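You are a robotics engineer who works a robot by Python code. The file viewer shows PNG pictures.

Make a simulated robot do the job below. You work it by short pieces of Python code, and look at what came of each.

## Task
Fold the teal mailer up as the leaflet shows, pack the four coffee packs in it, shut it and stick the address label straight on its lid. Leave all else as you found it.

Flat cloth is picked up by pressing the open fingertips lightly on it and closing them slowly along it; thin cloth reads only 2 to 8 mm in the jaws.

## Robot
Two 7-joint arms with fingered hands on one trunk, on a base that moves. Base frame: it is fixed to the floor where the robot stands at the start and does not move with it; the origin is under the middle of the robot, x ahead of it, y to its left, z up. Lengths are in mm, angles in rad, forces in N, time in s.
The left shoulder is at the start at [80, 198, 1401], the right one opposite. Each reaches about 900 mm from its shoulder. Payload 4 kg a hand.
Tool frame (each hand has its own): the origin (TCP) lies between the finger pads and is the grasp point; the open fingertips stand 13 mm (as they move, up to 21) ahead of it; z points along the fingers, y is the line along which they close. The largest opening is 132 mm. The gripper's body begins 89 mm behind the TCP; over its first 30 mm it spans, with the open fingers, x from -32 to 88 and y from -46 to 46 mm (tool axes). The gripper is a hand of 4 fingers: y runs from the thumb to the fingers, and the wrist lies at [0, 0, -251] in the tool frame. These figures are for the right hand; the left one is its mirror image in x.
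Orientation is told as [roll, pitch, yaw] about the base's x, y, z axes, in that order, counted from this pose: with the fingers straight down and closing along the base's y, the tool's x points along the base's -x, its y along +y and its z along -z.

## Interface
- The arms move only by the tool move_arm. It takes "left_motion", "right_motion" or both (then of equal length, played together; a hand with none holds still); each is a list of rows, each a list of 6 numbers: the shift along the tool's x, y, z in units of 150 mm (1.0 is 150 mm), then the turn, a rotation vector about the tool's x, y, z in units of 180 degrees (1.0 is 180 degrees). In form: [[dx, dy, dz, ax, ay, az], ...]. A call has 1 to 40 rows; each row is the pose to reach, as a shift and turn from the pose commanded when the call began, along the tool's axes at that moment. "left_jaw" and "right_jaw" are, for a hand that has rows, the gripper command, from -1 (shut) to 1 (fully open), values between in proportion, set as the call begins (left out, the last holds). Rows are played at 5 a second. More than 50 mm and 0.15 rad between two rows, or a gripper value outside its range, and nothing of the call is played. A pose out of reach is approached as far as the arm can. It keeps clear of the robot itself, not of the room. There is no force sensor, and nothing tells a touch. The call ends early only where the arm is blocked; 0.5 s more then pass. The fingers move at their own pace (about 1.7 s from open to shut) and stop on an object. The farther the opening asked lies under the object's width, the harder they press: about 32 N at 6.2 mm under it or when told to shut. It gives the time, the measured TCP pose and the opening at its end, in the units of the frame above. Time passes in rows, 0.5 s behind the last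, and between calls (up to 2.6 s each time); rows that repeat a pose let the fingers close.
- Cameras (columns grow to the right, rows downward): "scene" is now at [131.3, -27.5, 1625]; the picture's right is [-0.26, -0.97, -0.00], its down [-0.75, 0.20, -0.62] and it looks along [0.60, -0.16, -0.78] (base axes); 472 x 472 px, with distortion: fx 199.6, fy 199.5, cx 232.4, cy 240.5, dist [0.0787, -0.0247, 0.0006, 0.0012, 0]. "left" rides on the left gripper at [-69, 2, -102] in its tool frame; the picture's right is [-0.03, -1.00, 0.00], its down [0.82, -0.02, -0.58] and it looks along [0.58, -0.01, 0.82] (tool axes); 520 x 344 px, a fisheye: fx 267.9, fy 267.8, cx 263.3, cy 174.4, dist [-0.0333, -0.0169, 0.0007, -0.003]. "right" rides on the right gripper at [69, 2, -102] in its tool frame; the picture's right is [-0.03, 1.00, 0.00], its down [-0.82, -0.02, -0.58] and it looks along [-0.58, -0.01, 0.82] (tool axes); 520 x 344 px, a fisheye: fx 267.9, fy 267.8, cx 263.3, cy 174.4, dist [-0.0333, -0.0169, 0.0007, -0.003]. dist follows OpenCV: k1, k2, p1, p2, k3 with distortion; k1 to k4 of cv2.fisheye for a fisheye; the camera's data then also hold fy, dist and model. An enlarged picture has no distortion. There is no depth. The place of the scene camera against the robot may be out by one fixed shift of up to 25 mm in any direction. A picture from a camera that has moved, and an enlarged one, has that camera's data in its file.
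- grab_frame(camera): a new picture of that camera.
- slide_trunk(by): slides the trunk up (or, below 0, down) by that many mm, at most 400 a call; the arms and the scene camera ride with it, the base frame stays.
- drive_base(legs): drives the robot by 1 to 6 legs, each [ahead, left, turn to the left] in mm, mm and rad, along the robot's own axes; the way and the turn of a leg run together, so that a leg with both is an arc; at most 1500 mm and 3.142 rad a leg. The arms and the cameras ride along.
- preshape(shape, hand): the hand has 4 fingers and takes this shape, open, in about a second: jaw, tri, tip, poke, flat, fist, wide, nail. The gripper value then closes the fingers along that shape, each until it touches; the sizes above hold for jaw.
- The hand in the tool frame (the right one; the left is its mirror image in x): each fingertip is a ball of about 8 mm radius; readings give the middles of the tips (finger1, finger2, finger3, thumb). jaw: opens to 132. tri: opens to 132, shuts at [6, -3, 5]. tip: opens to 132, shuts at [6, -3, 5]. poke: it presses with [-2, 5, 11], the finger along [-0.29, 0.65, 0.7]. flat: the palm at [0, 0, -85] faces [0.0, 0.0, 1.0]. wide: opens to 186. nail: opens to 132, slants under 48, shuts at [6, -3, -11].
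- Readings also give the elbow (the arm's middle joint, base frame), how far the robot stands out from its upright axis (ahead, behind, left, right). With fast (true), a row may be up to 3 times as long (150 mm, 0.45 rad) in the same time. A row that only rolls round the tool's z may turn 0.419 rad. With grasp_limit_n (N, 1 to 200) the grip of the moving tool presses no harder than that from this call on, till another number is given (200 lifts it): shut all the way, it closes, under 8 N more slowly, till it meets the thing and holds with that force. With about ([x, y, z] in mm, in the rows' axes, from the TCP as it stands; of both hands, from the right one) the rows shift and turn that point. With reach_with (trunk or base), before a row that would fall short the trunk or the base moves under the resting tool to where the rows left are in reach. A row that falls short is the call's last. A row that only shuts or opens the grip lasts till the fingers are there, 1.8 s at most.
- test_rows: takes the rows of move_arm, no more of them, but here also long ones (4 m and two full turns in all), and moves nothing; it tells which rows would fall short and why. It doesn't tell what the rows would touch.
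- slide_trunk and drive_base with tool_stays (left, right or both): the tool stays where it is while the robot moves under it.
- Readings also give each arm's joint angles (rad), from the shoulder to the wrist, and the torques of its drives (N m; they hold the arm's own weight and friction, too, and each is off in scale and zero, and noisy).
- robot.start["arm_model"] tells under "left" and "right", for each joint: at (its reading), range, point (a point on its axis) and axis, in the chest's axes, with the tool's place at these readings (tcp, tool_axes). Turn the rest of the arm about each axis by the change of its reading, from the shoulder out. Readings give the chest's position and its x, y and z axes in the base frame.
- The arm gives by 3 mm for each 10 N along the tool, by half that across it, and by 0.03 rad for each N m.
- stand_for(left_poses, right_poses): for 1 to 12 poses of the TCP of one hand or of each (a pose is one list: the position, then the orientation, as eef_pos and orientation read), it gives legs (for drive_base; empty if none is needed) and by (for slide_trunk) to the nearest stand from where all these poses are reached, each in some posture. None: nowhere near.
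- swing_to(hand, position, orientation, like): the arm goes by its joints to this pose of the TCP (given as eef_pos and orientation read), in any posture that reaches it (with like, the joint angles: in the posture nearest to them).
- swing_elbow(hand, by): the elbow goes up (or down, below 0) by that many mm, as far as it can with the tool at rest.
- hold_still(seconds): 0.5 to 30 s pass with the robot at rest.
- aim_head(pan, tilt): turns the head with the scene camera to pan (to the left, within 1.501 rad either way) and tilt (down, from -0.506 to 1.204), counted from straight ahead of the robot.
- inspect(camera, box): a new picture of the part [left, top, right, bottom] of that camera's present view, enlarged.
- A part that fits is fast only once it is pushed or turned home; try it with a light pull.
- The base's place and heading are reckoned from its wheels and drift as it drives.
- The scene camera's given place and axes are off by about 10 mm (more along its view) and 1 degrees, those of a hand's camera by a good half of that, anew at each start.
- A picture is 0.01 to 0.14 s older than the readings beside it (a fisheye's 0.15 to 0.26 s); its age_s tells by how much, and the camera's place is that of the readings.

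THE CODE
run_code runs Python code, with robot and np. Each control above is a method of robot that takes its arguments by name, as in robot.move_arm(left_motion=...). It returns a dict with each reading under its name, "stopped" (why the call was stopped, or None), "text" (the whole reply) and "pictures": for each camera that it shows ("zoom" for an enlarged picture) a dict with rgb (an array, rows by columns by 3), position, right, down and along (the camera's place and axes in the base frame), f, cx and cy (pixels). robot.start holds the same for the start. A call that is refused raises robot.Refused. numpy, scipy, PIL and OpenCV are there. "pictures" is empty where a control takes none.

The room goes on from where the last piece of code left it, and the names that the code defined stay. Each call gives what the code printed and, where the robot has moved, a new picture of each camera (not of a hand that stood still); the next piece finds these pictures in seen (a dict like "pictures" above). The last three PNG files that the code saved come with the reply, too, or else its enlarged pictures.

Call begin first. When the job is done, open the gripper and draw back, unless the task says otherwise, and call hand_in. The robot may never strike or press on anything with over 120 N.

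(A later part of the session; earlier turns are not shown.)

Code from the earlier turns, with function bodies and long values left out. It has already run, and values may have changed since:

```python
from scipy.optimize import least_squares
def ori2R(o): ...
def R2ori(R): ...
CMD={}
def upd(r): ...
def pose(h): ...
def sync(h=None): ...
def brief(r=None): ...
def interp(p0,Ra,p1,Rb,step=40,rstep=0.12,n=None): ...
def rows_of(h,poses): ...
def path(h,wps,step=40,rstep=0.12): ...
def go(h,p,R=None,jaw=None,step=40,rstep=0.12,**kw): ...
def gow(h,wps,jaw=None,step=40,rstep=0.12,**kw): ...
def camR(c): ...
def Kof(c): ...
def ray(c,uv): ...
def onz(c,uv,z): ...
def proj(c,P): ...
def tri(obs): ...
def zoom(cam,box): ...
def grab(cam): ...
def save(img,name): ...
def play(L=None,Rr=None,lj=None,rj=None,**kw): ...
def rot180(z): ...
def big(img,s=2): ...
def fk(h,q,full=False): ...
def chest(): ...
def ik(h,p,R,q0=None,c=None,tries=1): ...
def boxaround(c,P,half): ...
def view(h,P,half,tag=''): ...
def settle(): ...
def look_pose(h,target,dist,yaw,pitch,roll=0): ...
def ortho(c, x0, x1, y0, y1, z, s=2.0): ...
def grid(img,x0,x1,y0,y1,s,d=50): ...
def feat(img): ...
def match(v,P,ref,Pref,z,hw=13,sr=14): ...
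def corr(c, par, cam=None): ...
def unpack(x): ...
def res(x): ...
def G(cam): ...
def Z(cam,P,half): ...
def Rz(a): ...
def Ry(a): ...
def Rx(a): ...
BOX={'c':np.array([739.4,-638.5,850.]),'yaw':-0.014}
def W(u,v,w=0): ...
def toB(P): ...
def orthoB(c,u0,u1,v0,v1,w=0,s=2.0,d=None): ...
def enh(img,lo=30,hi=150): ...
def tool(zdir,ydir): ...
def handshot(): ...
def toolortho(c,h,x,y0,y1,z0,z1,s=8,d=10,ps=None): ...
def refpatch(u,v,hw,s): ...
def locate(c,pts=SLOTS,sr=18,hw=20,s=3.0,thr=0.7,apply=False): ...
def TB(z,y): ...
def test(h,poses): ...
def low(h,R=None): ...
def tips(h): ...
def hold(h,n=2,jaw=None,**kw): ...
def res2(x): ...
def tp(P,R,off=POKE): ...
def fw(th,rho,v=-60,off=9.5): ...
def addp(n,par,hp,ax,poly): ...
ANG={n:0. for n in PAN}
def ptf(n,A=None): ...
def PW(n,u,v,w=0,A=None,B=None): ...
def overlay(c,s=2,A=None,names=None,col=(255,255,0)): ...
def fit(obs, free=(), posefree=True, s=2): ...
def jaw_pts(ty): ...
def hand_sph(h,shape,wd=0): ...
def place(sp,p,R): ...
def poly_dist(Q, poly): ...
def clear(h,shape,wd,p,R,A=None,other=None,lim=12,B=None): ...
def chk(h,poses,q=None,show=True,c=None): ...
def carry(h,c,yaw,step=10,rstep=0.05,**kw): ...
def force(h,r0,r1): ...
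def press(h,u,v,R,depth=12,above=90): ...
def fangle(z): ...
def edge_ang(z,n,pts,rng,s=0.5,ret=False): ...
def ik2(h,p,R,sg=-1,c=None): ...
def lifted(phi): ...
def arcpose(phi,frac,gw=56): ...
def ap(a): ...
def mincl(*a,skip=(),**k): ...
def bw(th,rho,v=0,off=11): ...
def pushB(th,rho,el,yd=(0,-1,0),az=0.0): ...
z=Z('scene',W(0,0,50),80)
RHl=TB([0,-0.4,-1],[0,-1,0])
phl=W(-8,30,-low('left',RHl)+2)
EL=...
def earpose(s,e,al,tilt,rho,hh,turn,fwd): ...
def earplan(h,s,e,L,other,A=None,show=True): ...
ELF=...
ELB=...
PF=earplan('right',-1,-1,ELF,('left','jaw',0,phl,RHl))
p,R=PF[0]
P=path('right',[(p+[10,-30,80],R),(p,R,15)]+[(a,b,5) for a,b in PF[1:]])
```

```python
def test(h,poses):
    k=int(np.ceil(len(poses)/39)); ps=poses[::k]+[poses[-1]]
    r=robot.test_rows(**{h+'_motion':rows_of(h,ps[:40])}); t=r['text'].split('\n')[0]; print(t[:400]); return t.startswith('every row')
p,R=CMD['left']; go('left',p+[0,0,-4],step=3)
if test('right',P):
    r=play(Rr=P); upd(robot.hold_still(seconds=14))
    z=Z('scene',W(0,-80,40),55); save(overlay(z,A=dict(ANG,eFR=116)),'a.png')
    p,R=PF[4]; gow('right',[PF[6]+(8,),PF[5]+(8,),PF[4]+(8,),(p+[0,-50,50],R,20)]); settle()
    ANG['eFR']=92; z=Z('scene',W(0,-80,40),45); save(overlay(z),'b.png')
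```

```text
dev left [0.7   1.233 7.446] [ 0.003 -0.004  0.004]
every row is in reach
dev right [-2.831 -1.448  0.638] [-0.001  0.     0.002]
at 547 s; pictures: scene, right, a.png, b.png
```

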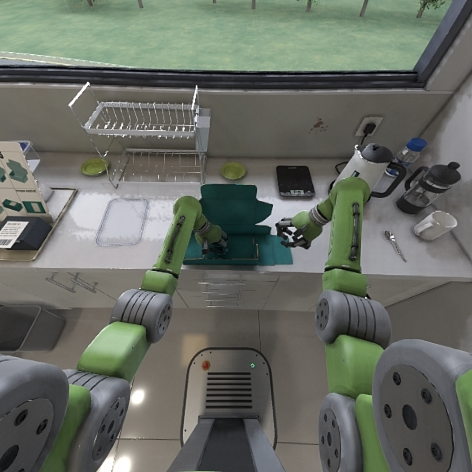

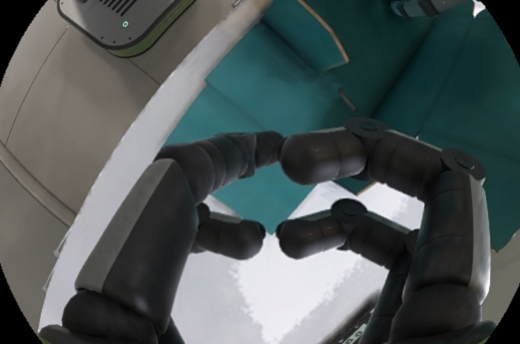

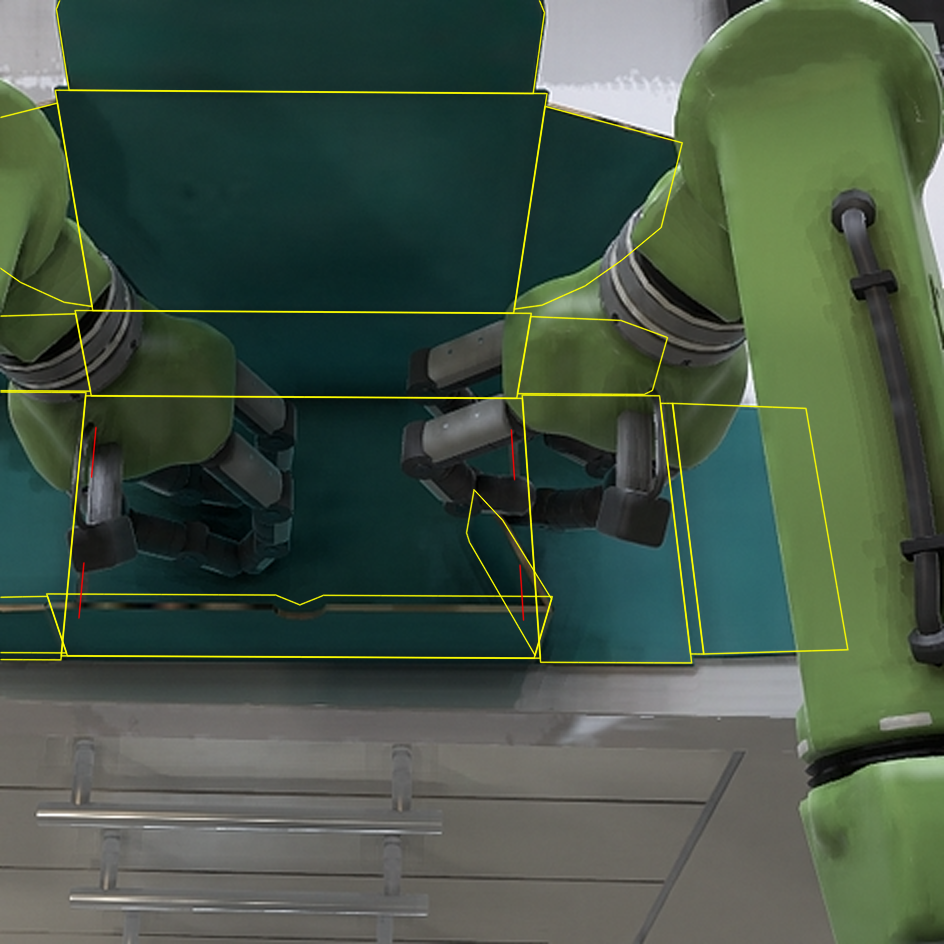

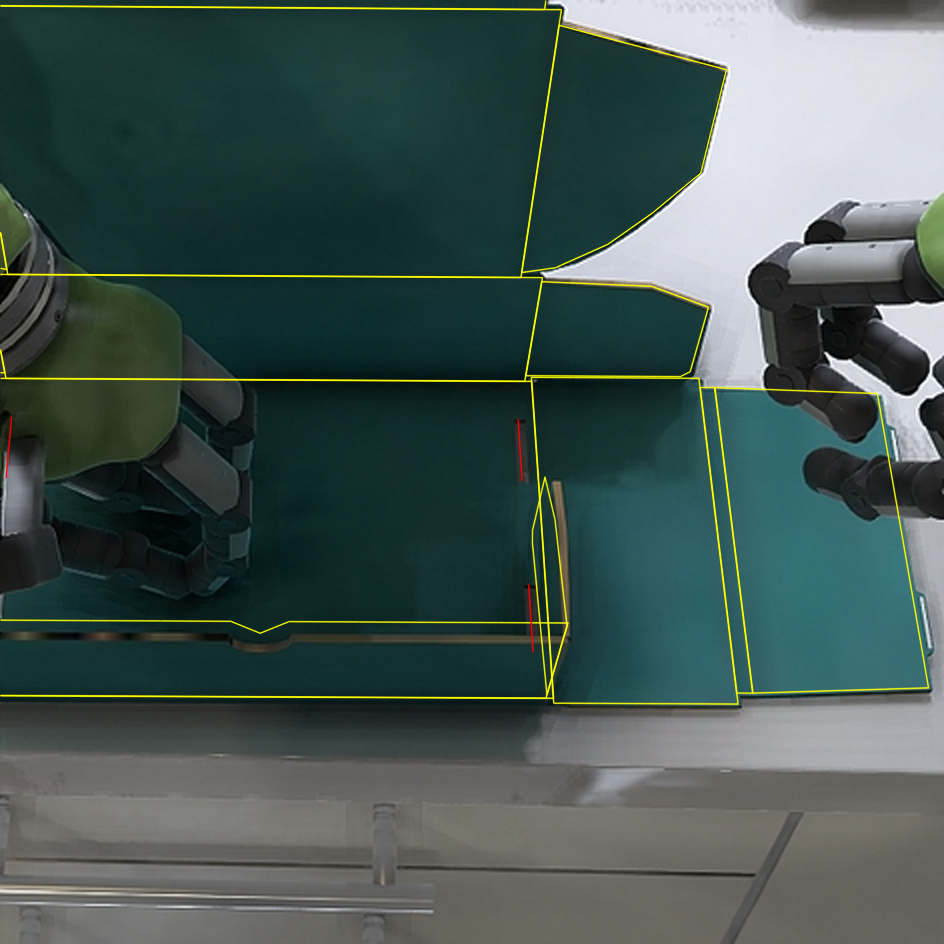

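```python
def fitw(obs,free,s=2,w=-1.3):
    def f(x):
        A=dict(ANG,**{n:ANG[n]+x[i] for i,n in enumerate(free)})
        return np.r_[np.concatenate([proj(c,PW(n,u,v,w,A))[0]-((np.array(px)+0.5)/s-0.5) for c,px,n,u,v in obs]),x*1e-3]
    so=least_squares(f,np.zeros(len(free)))
    for i,n in enumerate(free): ANG[n]+=so.x[i]
    print(np.round(so.fun[:2*len(obs)],1),{n:round(ANG[n],1) for n in free})
fitw([(z,(557,482),'eFR',-121.5,-172),(z,(567,638),'F',-139.5,-105.7)],['F','eFR'])
ELF[-1]=(120,0.3,54,48,85,0); ELB[-1]=(120,0.3,54,48,90,0.1)
PF=earplan('right',-1,-1,ELF,None,show=False); PB=earplan('right',-1,1,ELB,None,show=False)
gow('right',[PF[4]+(15,)]+[a+(6,) for a in PF[5:]]); upd(robot.hold_still(seconds=14))
p,R=PF[4]; gow('right',[PF[6]+(8,),PF[5]+(8,),PF[4]+(8,),(p+[0,-50,30],R,20)])
p,R=PB[0]; P=path('right',[(W(20,-225,70),R),(W(100,-215,55),R,25),(p,R,12)]+[(a,b,5) for a,b in PB[1:]])
for pp,RR in P[:22]:
    d=clear('right','poke',0,pp,RR,lim=6)
    if d: print(np.round(toB(pp)),d)
test('right',P)
```

```text
[ 0.  -1.2  0.7  0.3] {'F': np.float64(82.7), 'eFR': np.float64(89.7)}
right [(0.0, 0.18), (0.0, 0.21), (0.0, 0.29), (0.0, 0.34), (0.0, 0.39), (0.0, 0.45), (0.0, 0.49), (0.0, 0.51)] [-0.076 -0.209  1.145  0.843  1.066 -2.175 -0.586]
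right [(0.0, 0.36), (0.0, 0.41), (0.0, 0.59), (0.0, 0.65), (0.0, 0.73), (0.0, 0.69), (0.0, 0.62), (0.0, 0.61)] [-0.073 -0.1    1.049  0.811  0.952 -1.998 -0.783]
every row is in reach
at 567 s; pictures: scene, right
```

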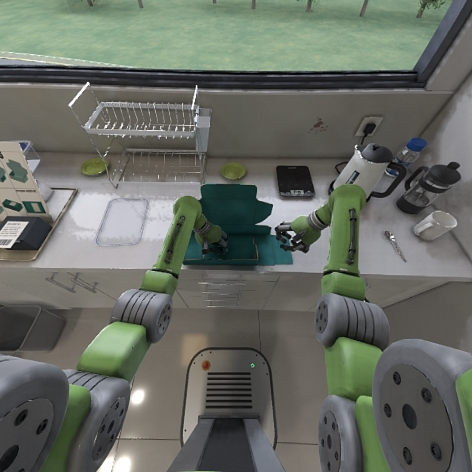

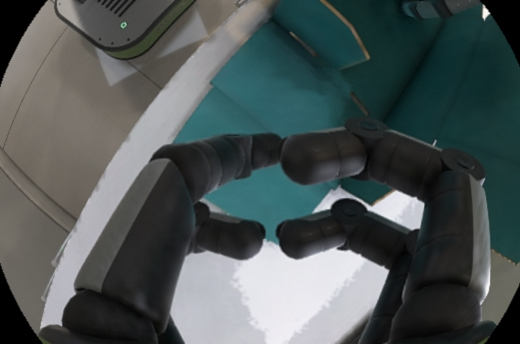

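```python
r=play(Rr=P); upd(robot.hold_still(seconds=14))
z=Z('scene',W(0,-80,40),55); save(overlay(z,A=dict(ANG,eBR=116)),'a.png')
p,R=PB[4]; gow('right',[PB[6]+(8,),PB[5]+(8,),PB[4]+(8,),(p+[-10,-60,50],R,20)]); settle()
ANG['eBR']=92; ANG['eFR']=92; z=Z('scene',W(0,-80,40),45); save(overlay(z),'b.png')
```

```text
dev right [-2.371 -1.506  1.243] [-0.001  0.004  0.007]
dev right [-2.374 -1.951  0.887] [0.    0.002 0.002]
at 597 s; pictures: scene, right, a.png, b.png
```

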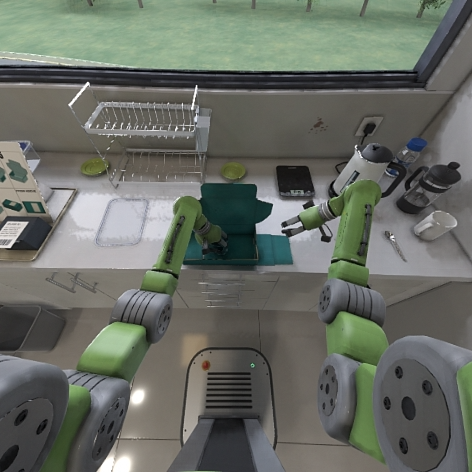

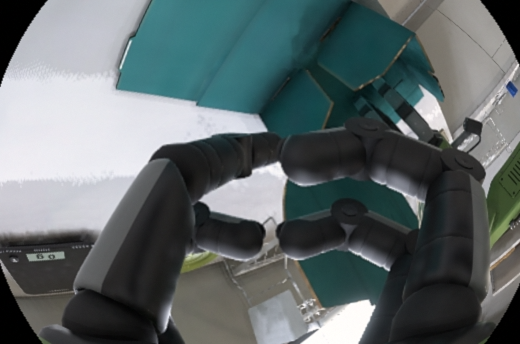

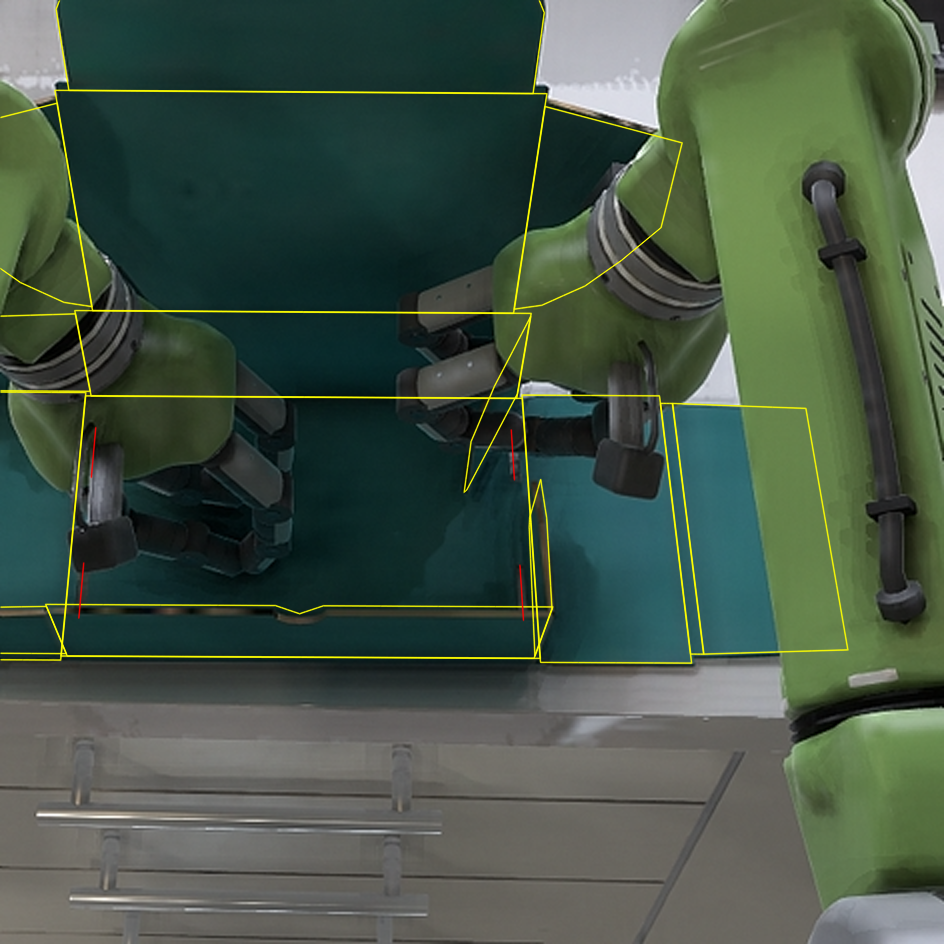

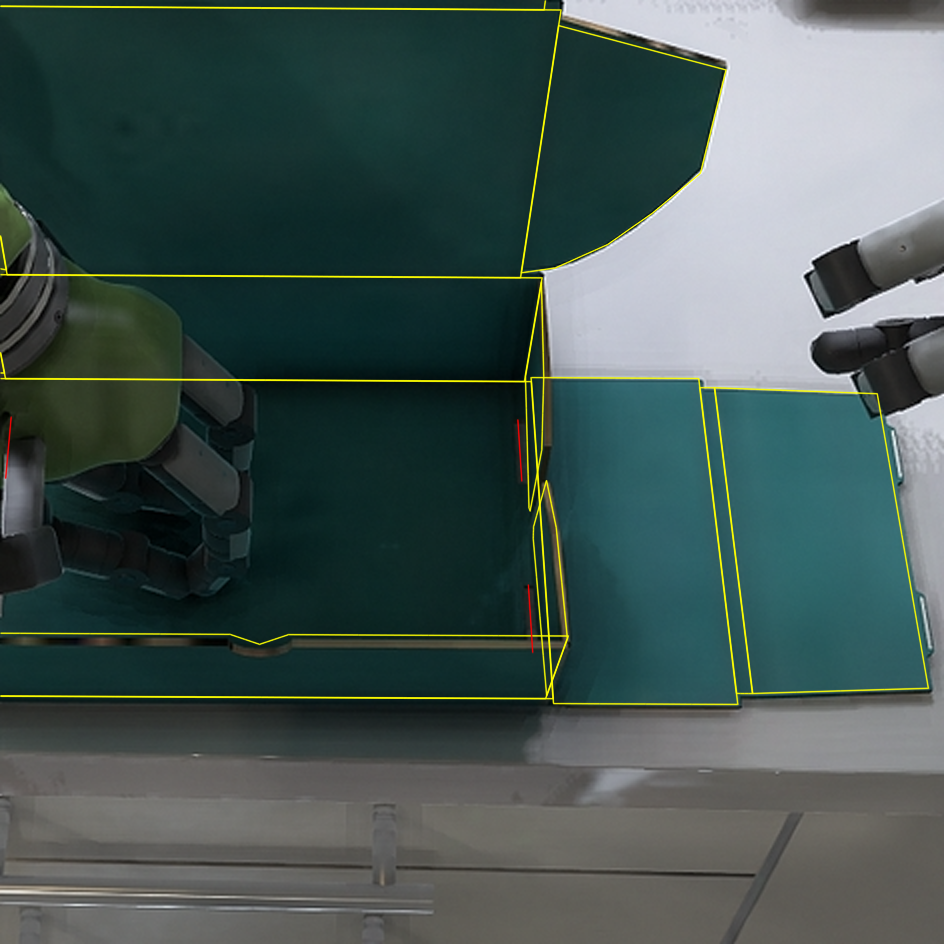

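```python
ANG['F']=81.5; ANG['eBR']=90.5
p,R=CMD['left']; gow('left',[(p+[0,0,40],R,8),(p+[-10,20,120],R,25),(W(-10,200,130),R)])
upd(robot.preshape(shape='poke',hand='left'))
RHr=TB([0,0.4,-1],[0,1,0])
go('right',W(-10,-220,130),RHr); upd(robot.preshape(shape='jaw',hand='right')); hold('right',8,-1); settle(); sync()
phr=W(-8,-30,-low('right',RHr)+2); print(clear('right','jaw',0,phr,RHr,lim=30))
press('right',-8,-30,RHr,9,above=120)
ELF=[(-15,0.7,55,46,0,0),(0,0.7,55,46,0,0),(20,0.65,54,46,15,0),(40,0.55,52,47,30,0),(60,0.45,51,47,45,0),(80,0.4,51,46,60,0),(100,0.35,54,45,75,0),(119,0.3,58,44,85,0)]
PF=earplan('left',1,-1,ELF,('right','jaw',0,phr,RHr))
PB=earplan('left',1,1,ELB,('right','jaw',0,phr,RHr),dict(ANG,eFL=90))
p,R=PF[0]; P=path('left',[(p+[10,30,80],R),(p,R,15)]+[(a,b,5) for a,b in PF[1:]]); test('left',P)
```

```text
{'base': (1.0, 'f2d'), 'lid': (17.7, 'lamp'), 'eFR': (7.1, 'f3p'), 'eBR': (10.3, 'f2p'), 'dR': (27.4, 'lamp'), 'top': (3.7, 'f2d')}
dev right [ 1.1   -0.267  4.394] [ 0.004 -0.004 -0.005]
press [ 1.2 -0.3  4.4] F [  3.881   0.122 -11.115]
-15 [-102.  159.   45.] {}
0 [-88. 164.  47.] {'eFL': (0.1, 'f3d')}
20 [-69. 163.  50.] {'eFL': (0.1, 'f3d')}
40 [-53. 155.  54.] {'eFL': (0.1, 'f3d')}
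60 [-40. 142.  56.] {'eFL': (0.1, 'f3d')}
80 [-30. 127.  57.] {'eFL': (0.1, 'f3d')}
100 [-23. 108.  57.] {'eFL': (0.1, 'f3d')}
119 [-22.  88.  56.] {'eFL': (0.1, 'f3d')}
left [(0.0, 0.11), (0.0, 0.15), (0.0, 0.22), (0.0, 0.26), (0.0, 0.31), (0.0, 0.37), (0.0, 0.42), (0.0, 0.45)] [-0.084 -0.21   1.203  0.746  1.027 -2.115 -0.629]
-15 [ 96. 161.  45.] {}
0 [ 82. 166.  45.] {'eBL': (0.1, 'f3d')}
20 [ 62. 166.  45.] {'eBL': (0.1, 'f3d')}
40 [ 43. 159.  47.] {'eBL': (0.1, 'f3d')}
60 [ 29. 145.  50.] {'eBL': (0.1, 'f3d')}
80 [ 20. 128.  53.] {'eBL': (0.1, 'f3d')}
100 [ 16. 109.  53.] {'eBL': (0.1, 'f3d'), 'dL': (6.4, 'lamp')}
120 [19. 89. 53.] {'eBL': (0.1, 'f3d'), 'dL': (3.4, 'lamp')}
left [(0.0, 0.35), (0.0, 0.4), (0.0, 0.57), (0.0, 0.62), (0.0, 0.7), (0.0, 0.66), (0.0, 0.6), (0.0, 0.58)] [-0.079 -0.103  1.075  0.775  0.939 -1.979 -0.795]
every row is in reach
at 617 s; pictures: scene, right, left
```

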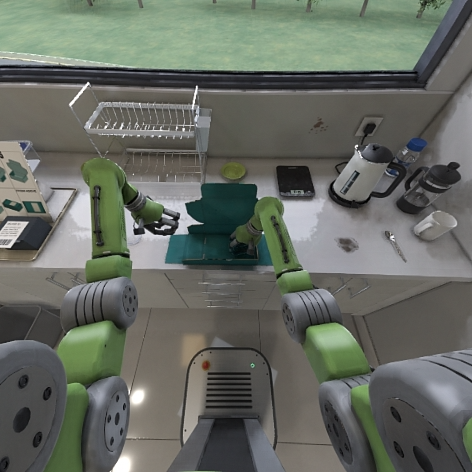

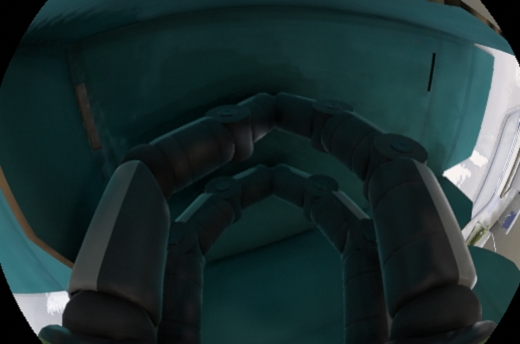

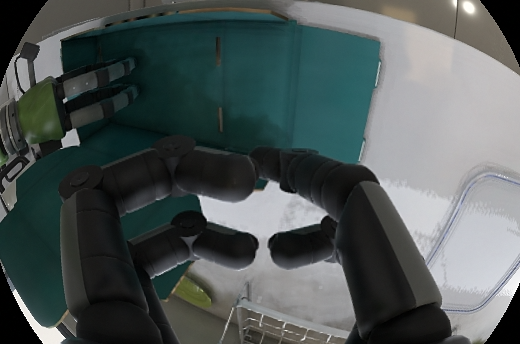

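```python
r=play(L=P); upd(robot.hold_still(seconds=14))
p,R=PF[4]; gow('left',[PF[6]+(8,),PF[5]+(8,),PF[4]+(8,),(p+[0,50,40],R,20)]); settle()
ANG['eFL']=92; z=Z('scene',W(0,80,40),45); save(overlay(z),'a.png')
p,R=PB[0]; P=path('left',[(W(20,225,70),R),(W(100,215,55),R,25),(p,R,12)]+[(a,b,5) for a,b in PB[1:]])
if not r['bad'] and test('left',P):
    r=play(L=P); upd(robot.hold_still(seconds=14))
    p,R=PB[4]; gow('left',[PB[6]+(8,),PB[5]+(8,),PB[4]+(8,),(p+[-10,60,50],R,20)]); settle()
    ANG['eBL']=91; z=Z('scene',W(0,80,40),45); save(overlay(z),'b.png')
```

```text
dev left [ 0.602 -3.306  0.415] [ 0.002 -0.003 -0.002]
dev left [-0.244 -3.047  1.017] [ 0.003 -0.003  0.   ]
every row is in reach
dev left [ 1.029 -2.927  0.943] [-0.002 -0.002 -0.004]
dev left [-1.274 -3.483  1.287] [ 0.004 -0.     0.   ]
at 676 s; pictures: scene, left, a.png, b.png
```

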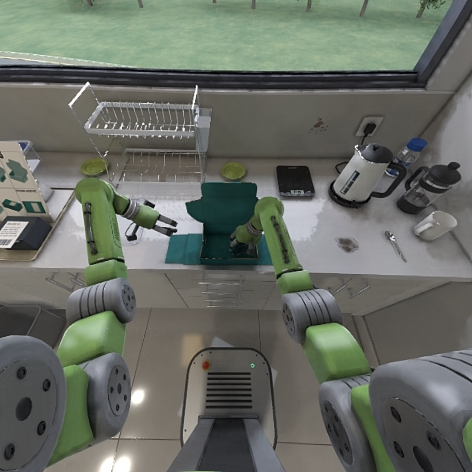

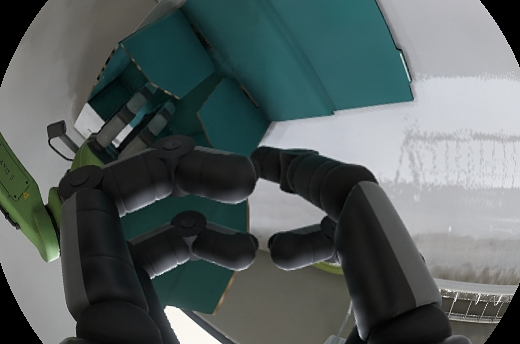

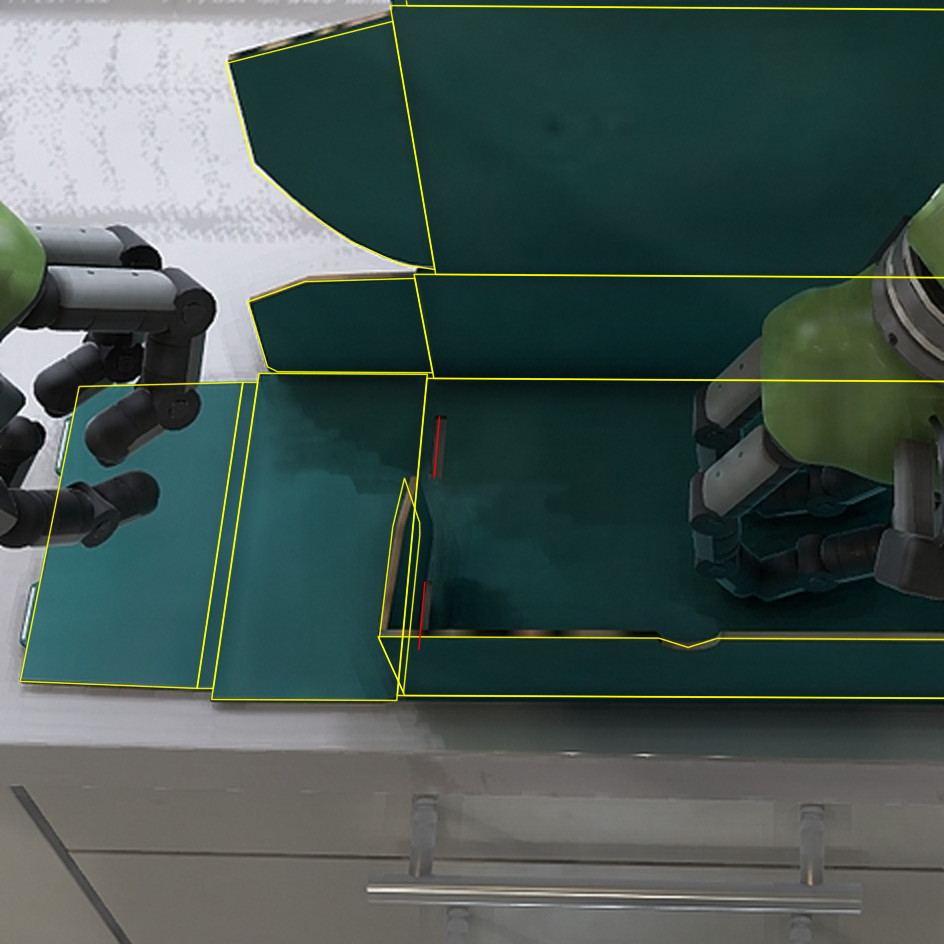

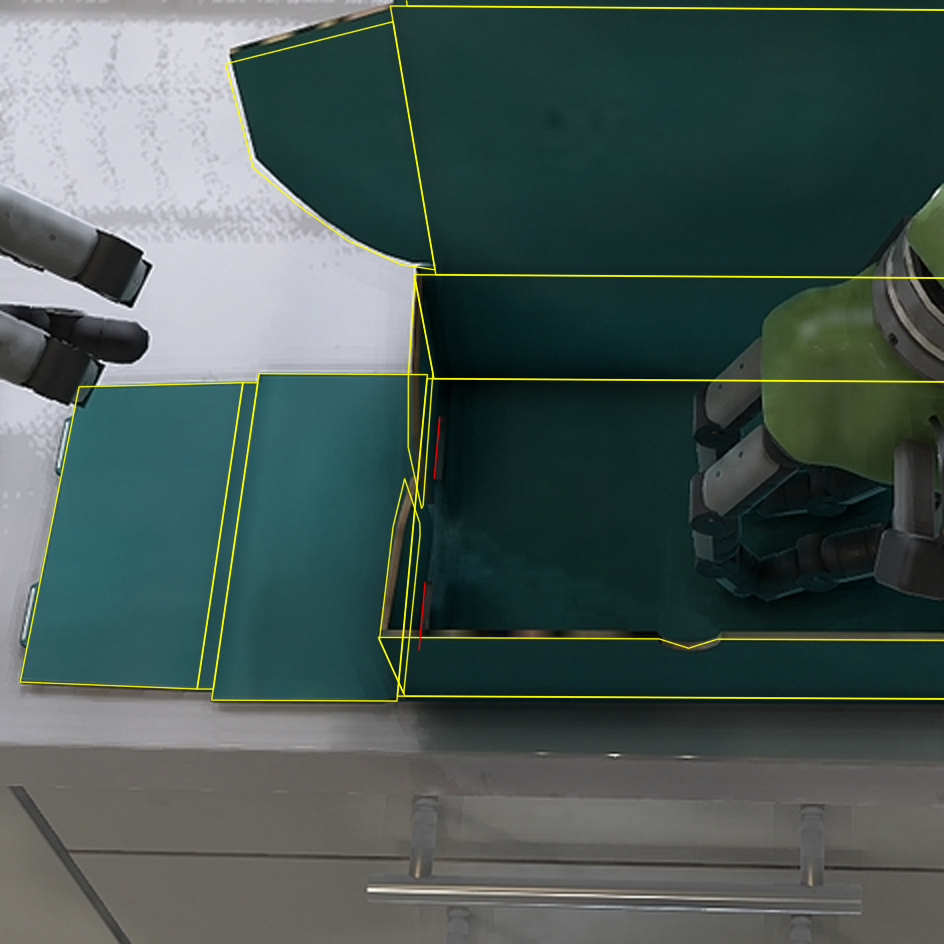

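```python
ANG.update(F=83.5,B=88,eFL=94,eBL=92)
p,R=CMD['right']; gow('right',[(p+[0,0,40],R,8),(p+[-10,-10,120],R,25)]); 
go('left',[690,-330,1010],ori2R([0,0.1,np.pi+0.3])); settle(); sync()
z=Z('scene',W(0,0,30),60); locate(z,apply=True,sr=6,pts=[(38,102),(38,-102)])
RG=TB([0,0,-1],[1,0,0]); pg=W(-76.5,-30,42)
def rolled(s,phi):
    B=dict(BOX); T=Rx(np.radians(-s*phi)); h=np.array([0,s*108.5,-2.7]); B['T']=T; B['c']=BOX['c']+Rz(BOX['yaw'])@(h-T@h); return B
def rollpose(s,phi,p,R):
    B=rolled(s,phi); M=Rz(BOX['yaw'])@B['T']@Rz(-BOX['yaw']); return B['c']+M@(p-BOX['c']),M@R
print(rollpose(-1,48,pg,RG)[0]); chk('right',[(pg+[0,0,75],RG)]+[rollpose(-1,a,pg,RG) for a in(0,15,30,48)])
gow('right',[(pg+[0,0,75],RG)],jaw=-0.4); settle(); sync('right')
gow('right',[(pg+[0,0,50],RG),(pg,RG,12)]); settle()
save(overlay(G('right'),names=['F','base']),'b.png'); print(toB(tips('right')))
```

```text
dev left [-0.7 -4.2  1.6] [ 0.001 -0.007  0.002]
   (38, 102) [-6.  6.] 0.45
   (38, -102) [ 0.3 -0.3] 0.24
[ 632.5   -693.525  938.747]
right [(0.0, 0.0), (0.0, 0.2), (0.0, 0.14), (0.0, 0.13), (0.0, 0.19)] [ 0.209 -0.504  1.466  0.602  1.563 -2.132  0.591]
[[ -48.646  -11.927   36.483]
 [ -46.983  -47.425   36.249]
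 [-104.181  -48.127   36.822]
 [-104.151  -10.528   35.946]]
at 687 s; pictures: scene, right, left, b.png
```

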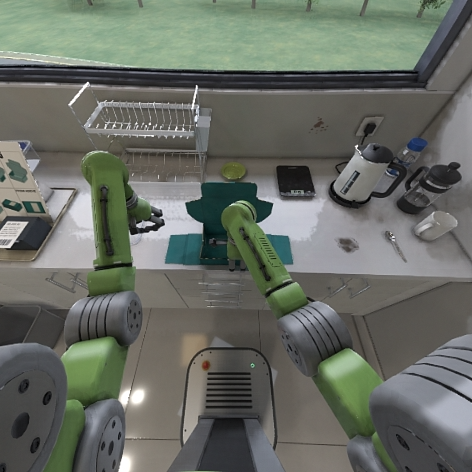

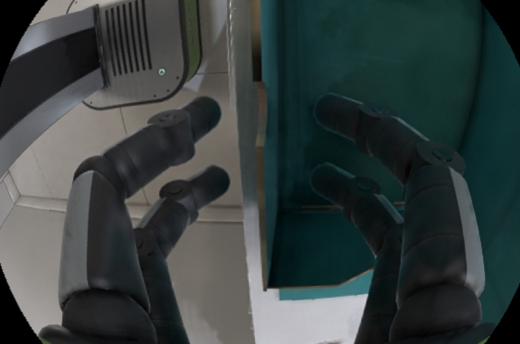

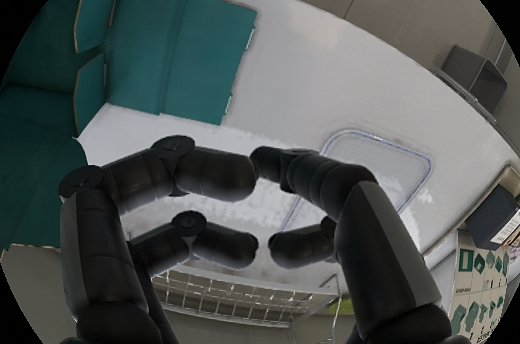

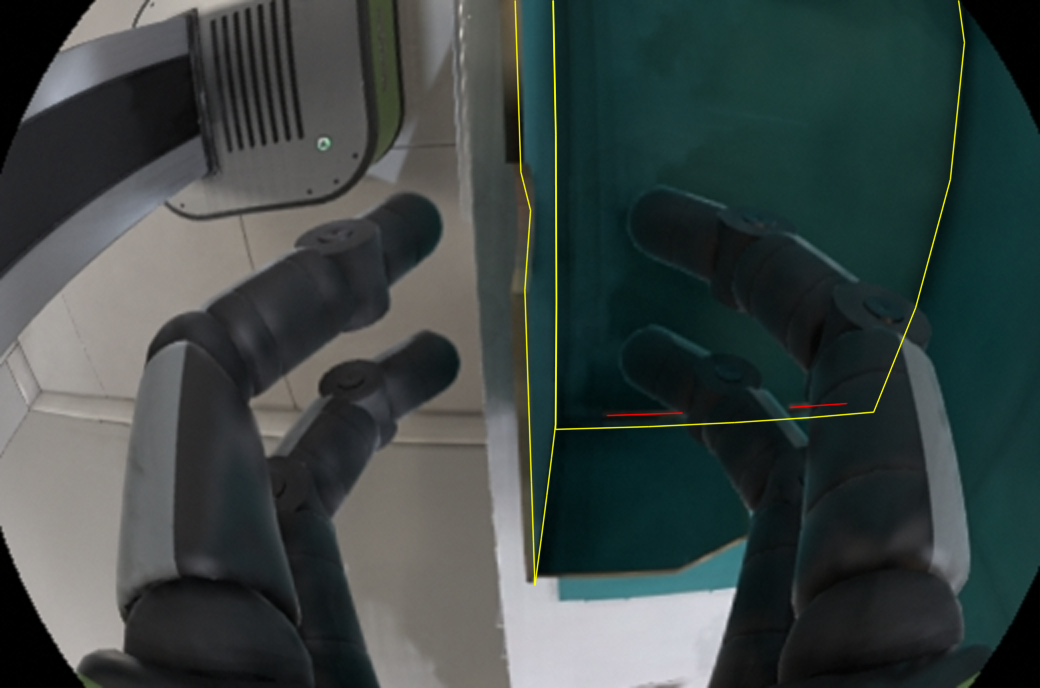

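```python
r=hold('right',7,-1,grasp_limit_n=30)
p0,R0_=CMD['right']
play(Rr=[rollpose(-1,a,p0,R0_) for a in np.arange(2.5,50.1,2.5)]); upd(robot.hold_still(seconds=12))
z=Z('scene',W(0,-40,80),85); B0=dict(BOX); BOX.update(rolled(-1,50)); save(overlay(z,A=dict(ANG,SR=50)),'a.png'); BOX.clear(); BOX.update(B0)
play(Rr=[rollpose(-1,a,p0,R0_) for a in np.arange(47.5,-0.1,-2.5)]); settle()
ANG['SR']=26; z=Z('scene',W(0,-40,30),75); save(overlay(z),'b.png')
```

```text
at 712 s; pictures: scene, right, a.png, b.png
```

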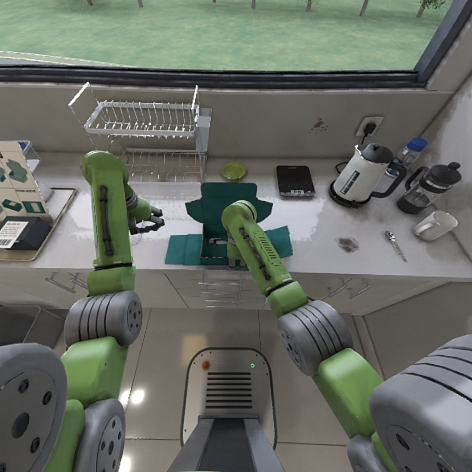

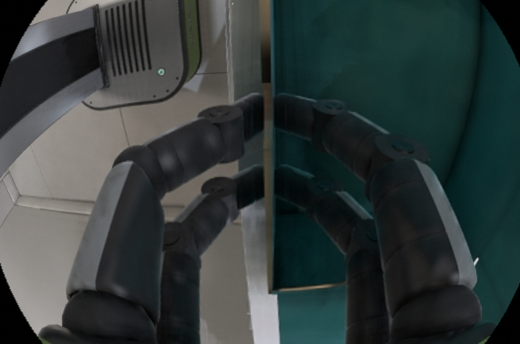

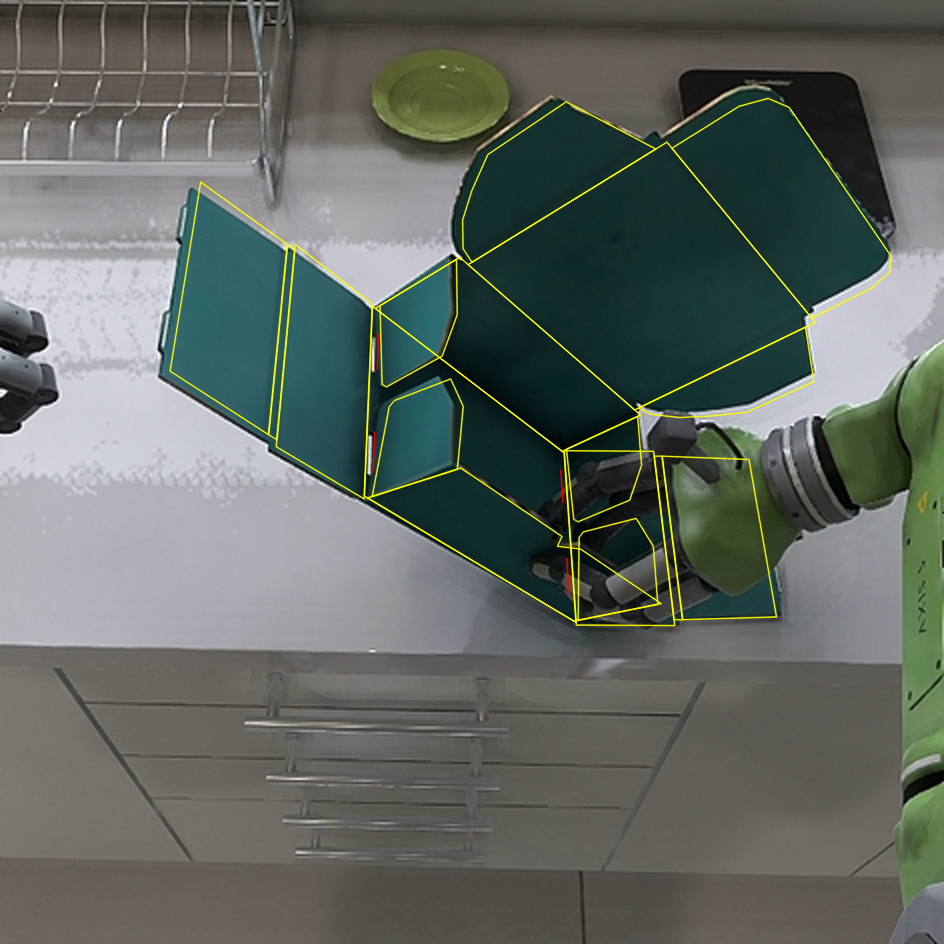

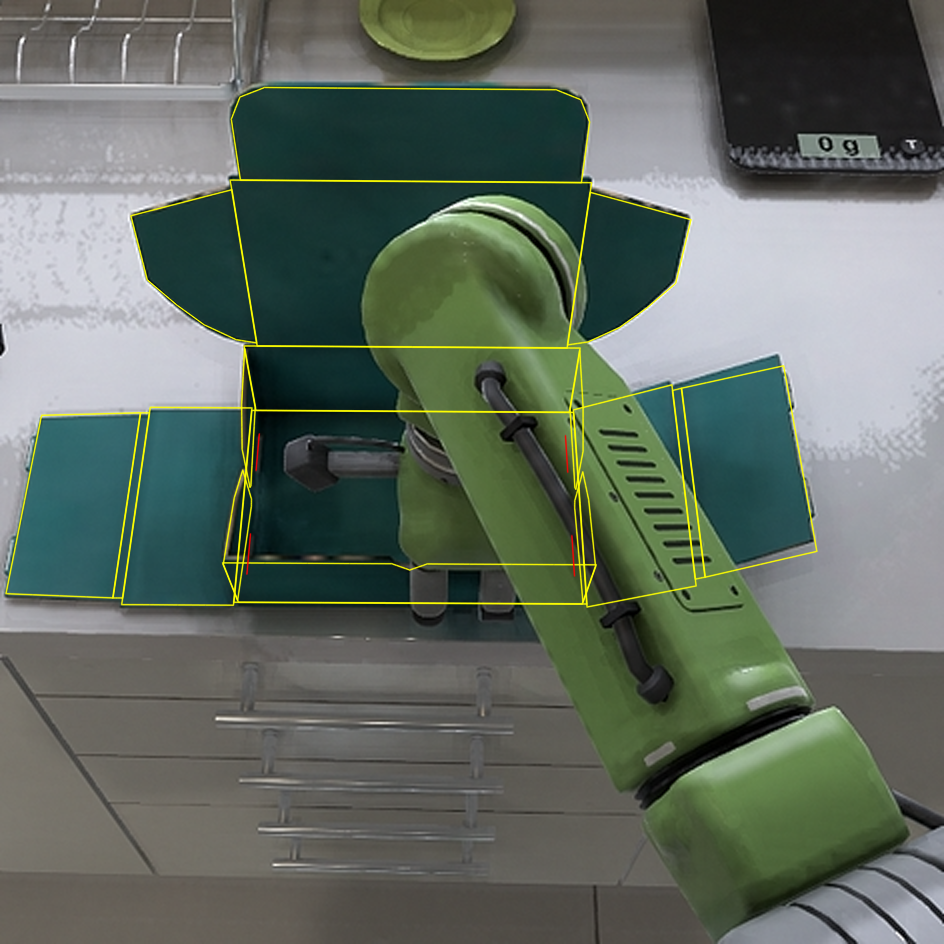

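```python
ANG['SR']=31
hold('right',5,-0.5); p,R=CMD['right']; go('right',p+[0,0,80],step=15); go('right',[680,-870,1030],ori2R([0,-0.1,-0.5]),jaw=-1)
upd(robot.preshape(shape='jaw',hand='left')); settle(); sync()
RG=TB([0,0,-1],[1,0,0]); pg=W(-76,30,42)
chk('left',[(pg+[0,0,75],RG)]+[rollpose(1,a,pg,RG) for a in(0,15,30,50)])
hold('left',4,-0.4)
gow('left',[(pg+[15,0,70],RG)]); settle(); sync('left')
gow('left',[(pg+[0,0,45],RG),(pg,RG,12)]); settle()
save(overlay(G('left'),names=['F','base']),'b.png'); print(toB(tips('left')))
```

```text
left [(0.0, 0.02), (0.0, 0.23), (0.0, 0.16), (0.0, 0.16), (0.0, 0.23)] [ 0.229 -0.476  1.431  0.601  1.608 -2.159  0.59 ]
[[ -47.75    12.758   36.857]
 [ -48.332   48.954   36.957]
 [-105.229   48.111   37.543]
 [-104.441   11.316   37.244]]
at 729 s; pictures: scene, right, left, b.png
```

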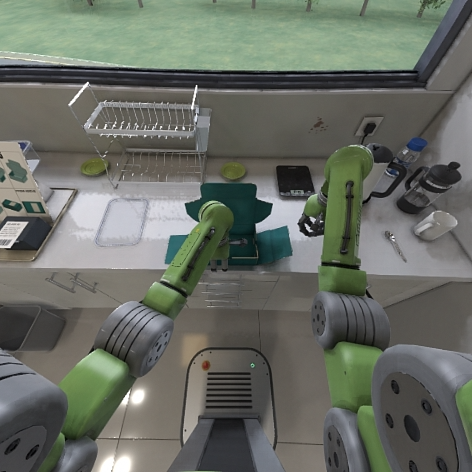

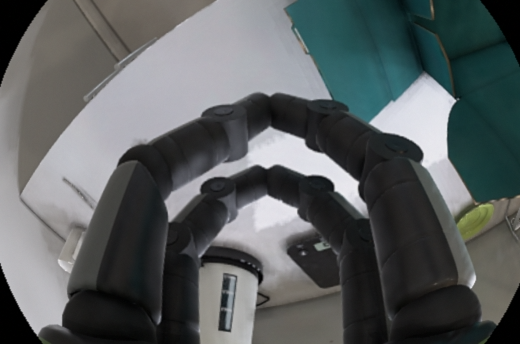

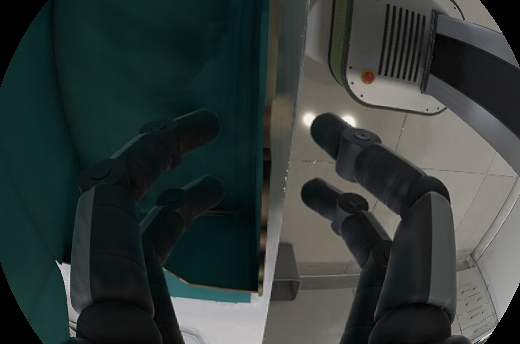

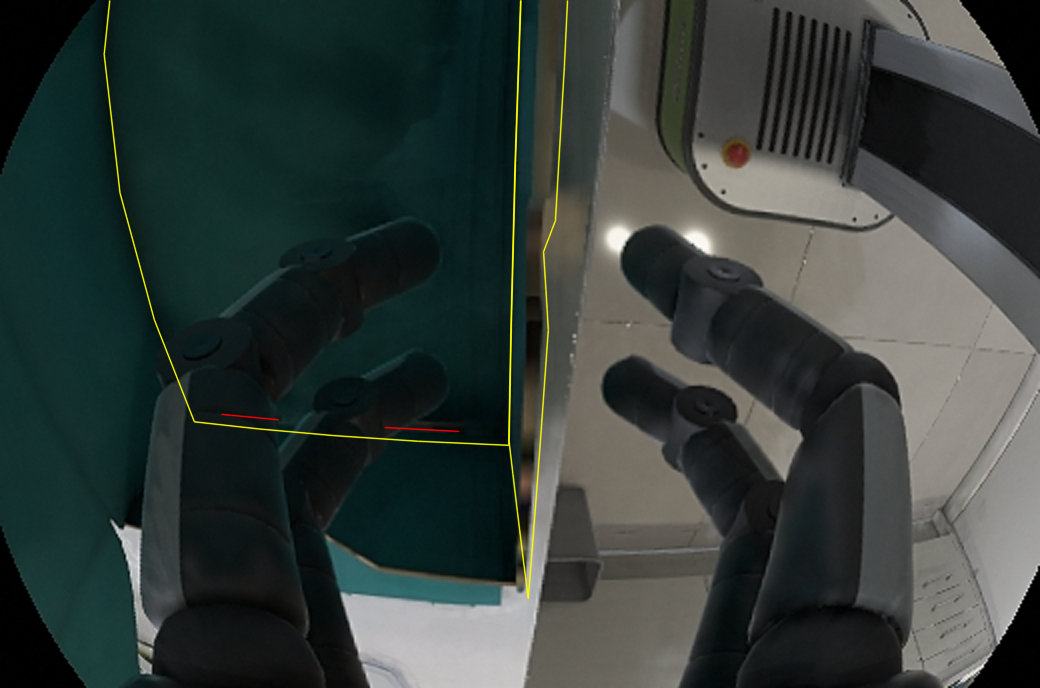

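```python
r=hold('left',7,-1,grasp_limit_n=30)
p0,R0_=CMD['left']
play(L=[rollpose(1,a,p0,R0_) for a in np.arange(2.5,52.6,2.5)]); upd(robot.hold_still(seconds=12))
play(L=[rollpose(1,a,p0,R0_) for a in np.arange(50,-0.1,-2.5)]); settle()
hold('left',5,-0.5); p,R=CMD['left']; go('left',p+[0,0,80],step=15); go('left',[680,-340,1030],ori2R([0,0.1,np.pi+0.5]),jaw=-1); settle(); sync()
ANG['SL']=32; z=Z('scene',W(0,0,30),65); save(overlay(z),'b.png')
```

```text
at 760 s; pictures: scene, left, b.png
```

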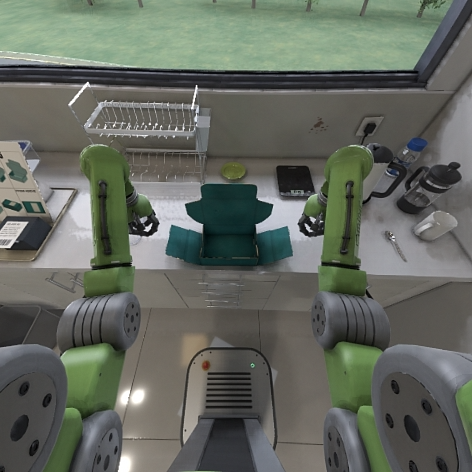

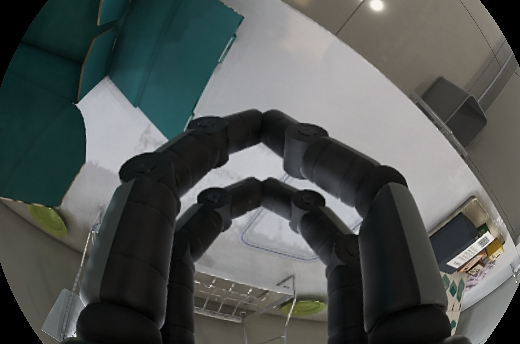

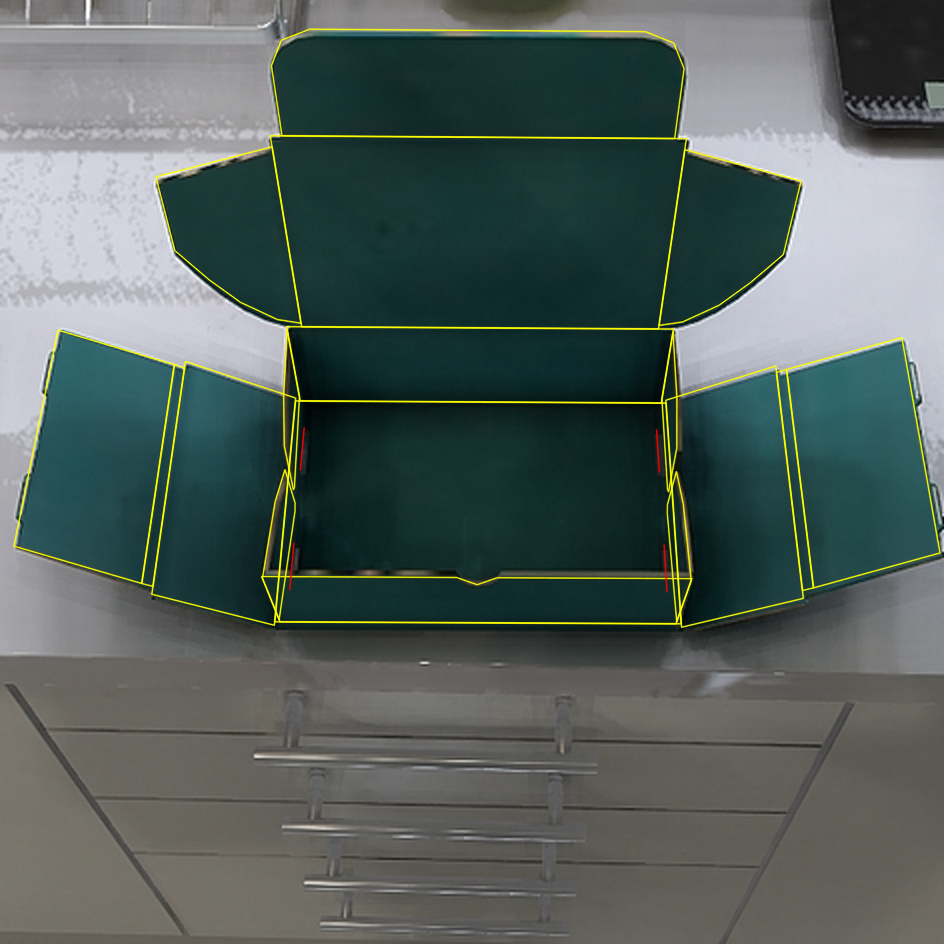

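```python
BOX['c']=BOX['c']+[0,-1.2,0]; ANG.update(F=84.5,SL=32,SR=31)
upd(robot.preshape(shape='poke',hand='right')); settle(); sync()
def sidepoke(s,S_,T_,rho,tilt,u=-5):
    n='L' if s>0 else 'R'; A=dict(ANG,**{'S'+n:S_,'T'+n:T_,'I'+n:T_})
    P=PW('I'+n,u,s*(183+rho),-10.7,A); R=TB([0,-s*np.sin(tilt),-np.cos(tilt)],[0,-s,0]); return tp(P,R),A
RHl=TB([0,-0.4,-1],[0,-1,0]); phl=W(-8,35,-low('left',RHl)+2); print(clear('left','jaw',0,phl,RHl,lim=15))
SA=[(22,0,57,0.7),(31,0,55,0.7),(40,7,53,0.7),(52,10,53,0.65),(65,10,53,0.6),(78,10,53,0.55),(90,11,53,0.5),(90,15,53,0.5)]
PA=[]
for a in SA:
    (p,R),A=sidepoke(-1,*a); A['SR']=max(A['SR'],31); PA.append((p,R)); print(a,np.round(toB(p)),clear('right','poke',0,p,R,A,('left','jaw',0,phl,RHl),lim=9))
chk('right',PA)
```

```text
{'base': (-0.5, 'f2d'), 'eFL': (0.5, 'f3p'), 'eBL': (3.4, 'f2p'), 'top': (2.2, 'f2d')}
(22, 0, 57, 0.7) [  -5. -237.   43.] {'IR': (4.1, 'f0m')}
(31, 0, 55, 0.7) [  -5. -228.   61.] {'IR': (0.1, 'f3d')}
(40, 7, 53, 0.7) [  -5. -208.   88.] {'IR': (0.1, 'f3d')}
(52, 10, 53, 0.65) [  -5. -183.  110.] {'IR': (0.1, 'f3d')}
(65, 10, 53, 0.6) [  -5. -157.  123.] {'IR': (0.1, 'f3d')}
(78, 10, 53, 0.55) [  -5. -128.  131.] {'IR': (0.1, 'f3d')}
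(90, 11, 53, 0.5) [  -5. -100.  131.] {'IR': (0.1, 'f3d')}
(90, 15, 53, 0.5) [ -5. -92. 129.] {'IR': (0.1, 'f3d')}
right [(0.0, 0.52), (0.0, 0.52), (0.0, 0.47), (0.0, 0.46), (0.0, 0.42), (0.0, 0.39), (0.0, 0.38), (0.0, 0.39)] [ 0.037 -0.145  1.269  0.732  1.378 -2.324 -0.604]
at 762 s; pictures: scene
```

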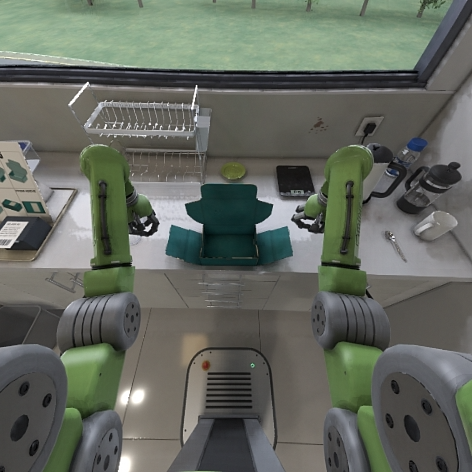

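```python
RHl=TB([0,-0.3,-1],[0,-1,0]); phl=W(-8,22,-low('left',RHl)+2); print(clear('left','jaw',0,phl,RHl,lim=15))
press('left',-8,22,RHl,9,above=130)
p,R=PA[0]; P=path('right',[(W(-5,-300,110),R),(p+[0,-45,-3],R,20),(p+[0,0,-3],R,10)]+[a+(5,) for a in PA[1:7]])
for pp,RR in P[:20]:
    d=clear('right','poke',0,pp,RR,lim=5)
    if d: print(np.round(toB(pp)),d)
if test('right',P):
    play(Rr=P); upd(robot.hold_still(seconds=8))
    z=Z('scene',W(0,-90,60),45); save(overlay(z,A=dict(ANG,SR=90,TR=11,IR=11)),'a.png'); save(big(z['rgb']),'b.png')
```

```text
{'base': (-0.2, 'f2d'), 'top': (2.5, 'f2d')}
dev left [1.6   0.433 8.02 ] [-0.006 -0.003  0.   ]
press [1.6 0.5 8. ] F [  3.346  -0.991 -11.636]
[  -5. -237.   40.] {'IR': (1.1, 'f0m')}
[  -5. -235.   44.] {'IR': (4.3, 'f0d')}
every row is in reach
at 789 s; pictures: scene, right, left, a.png, b.png
```

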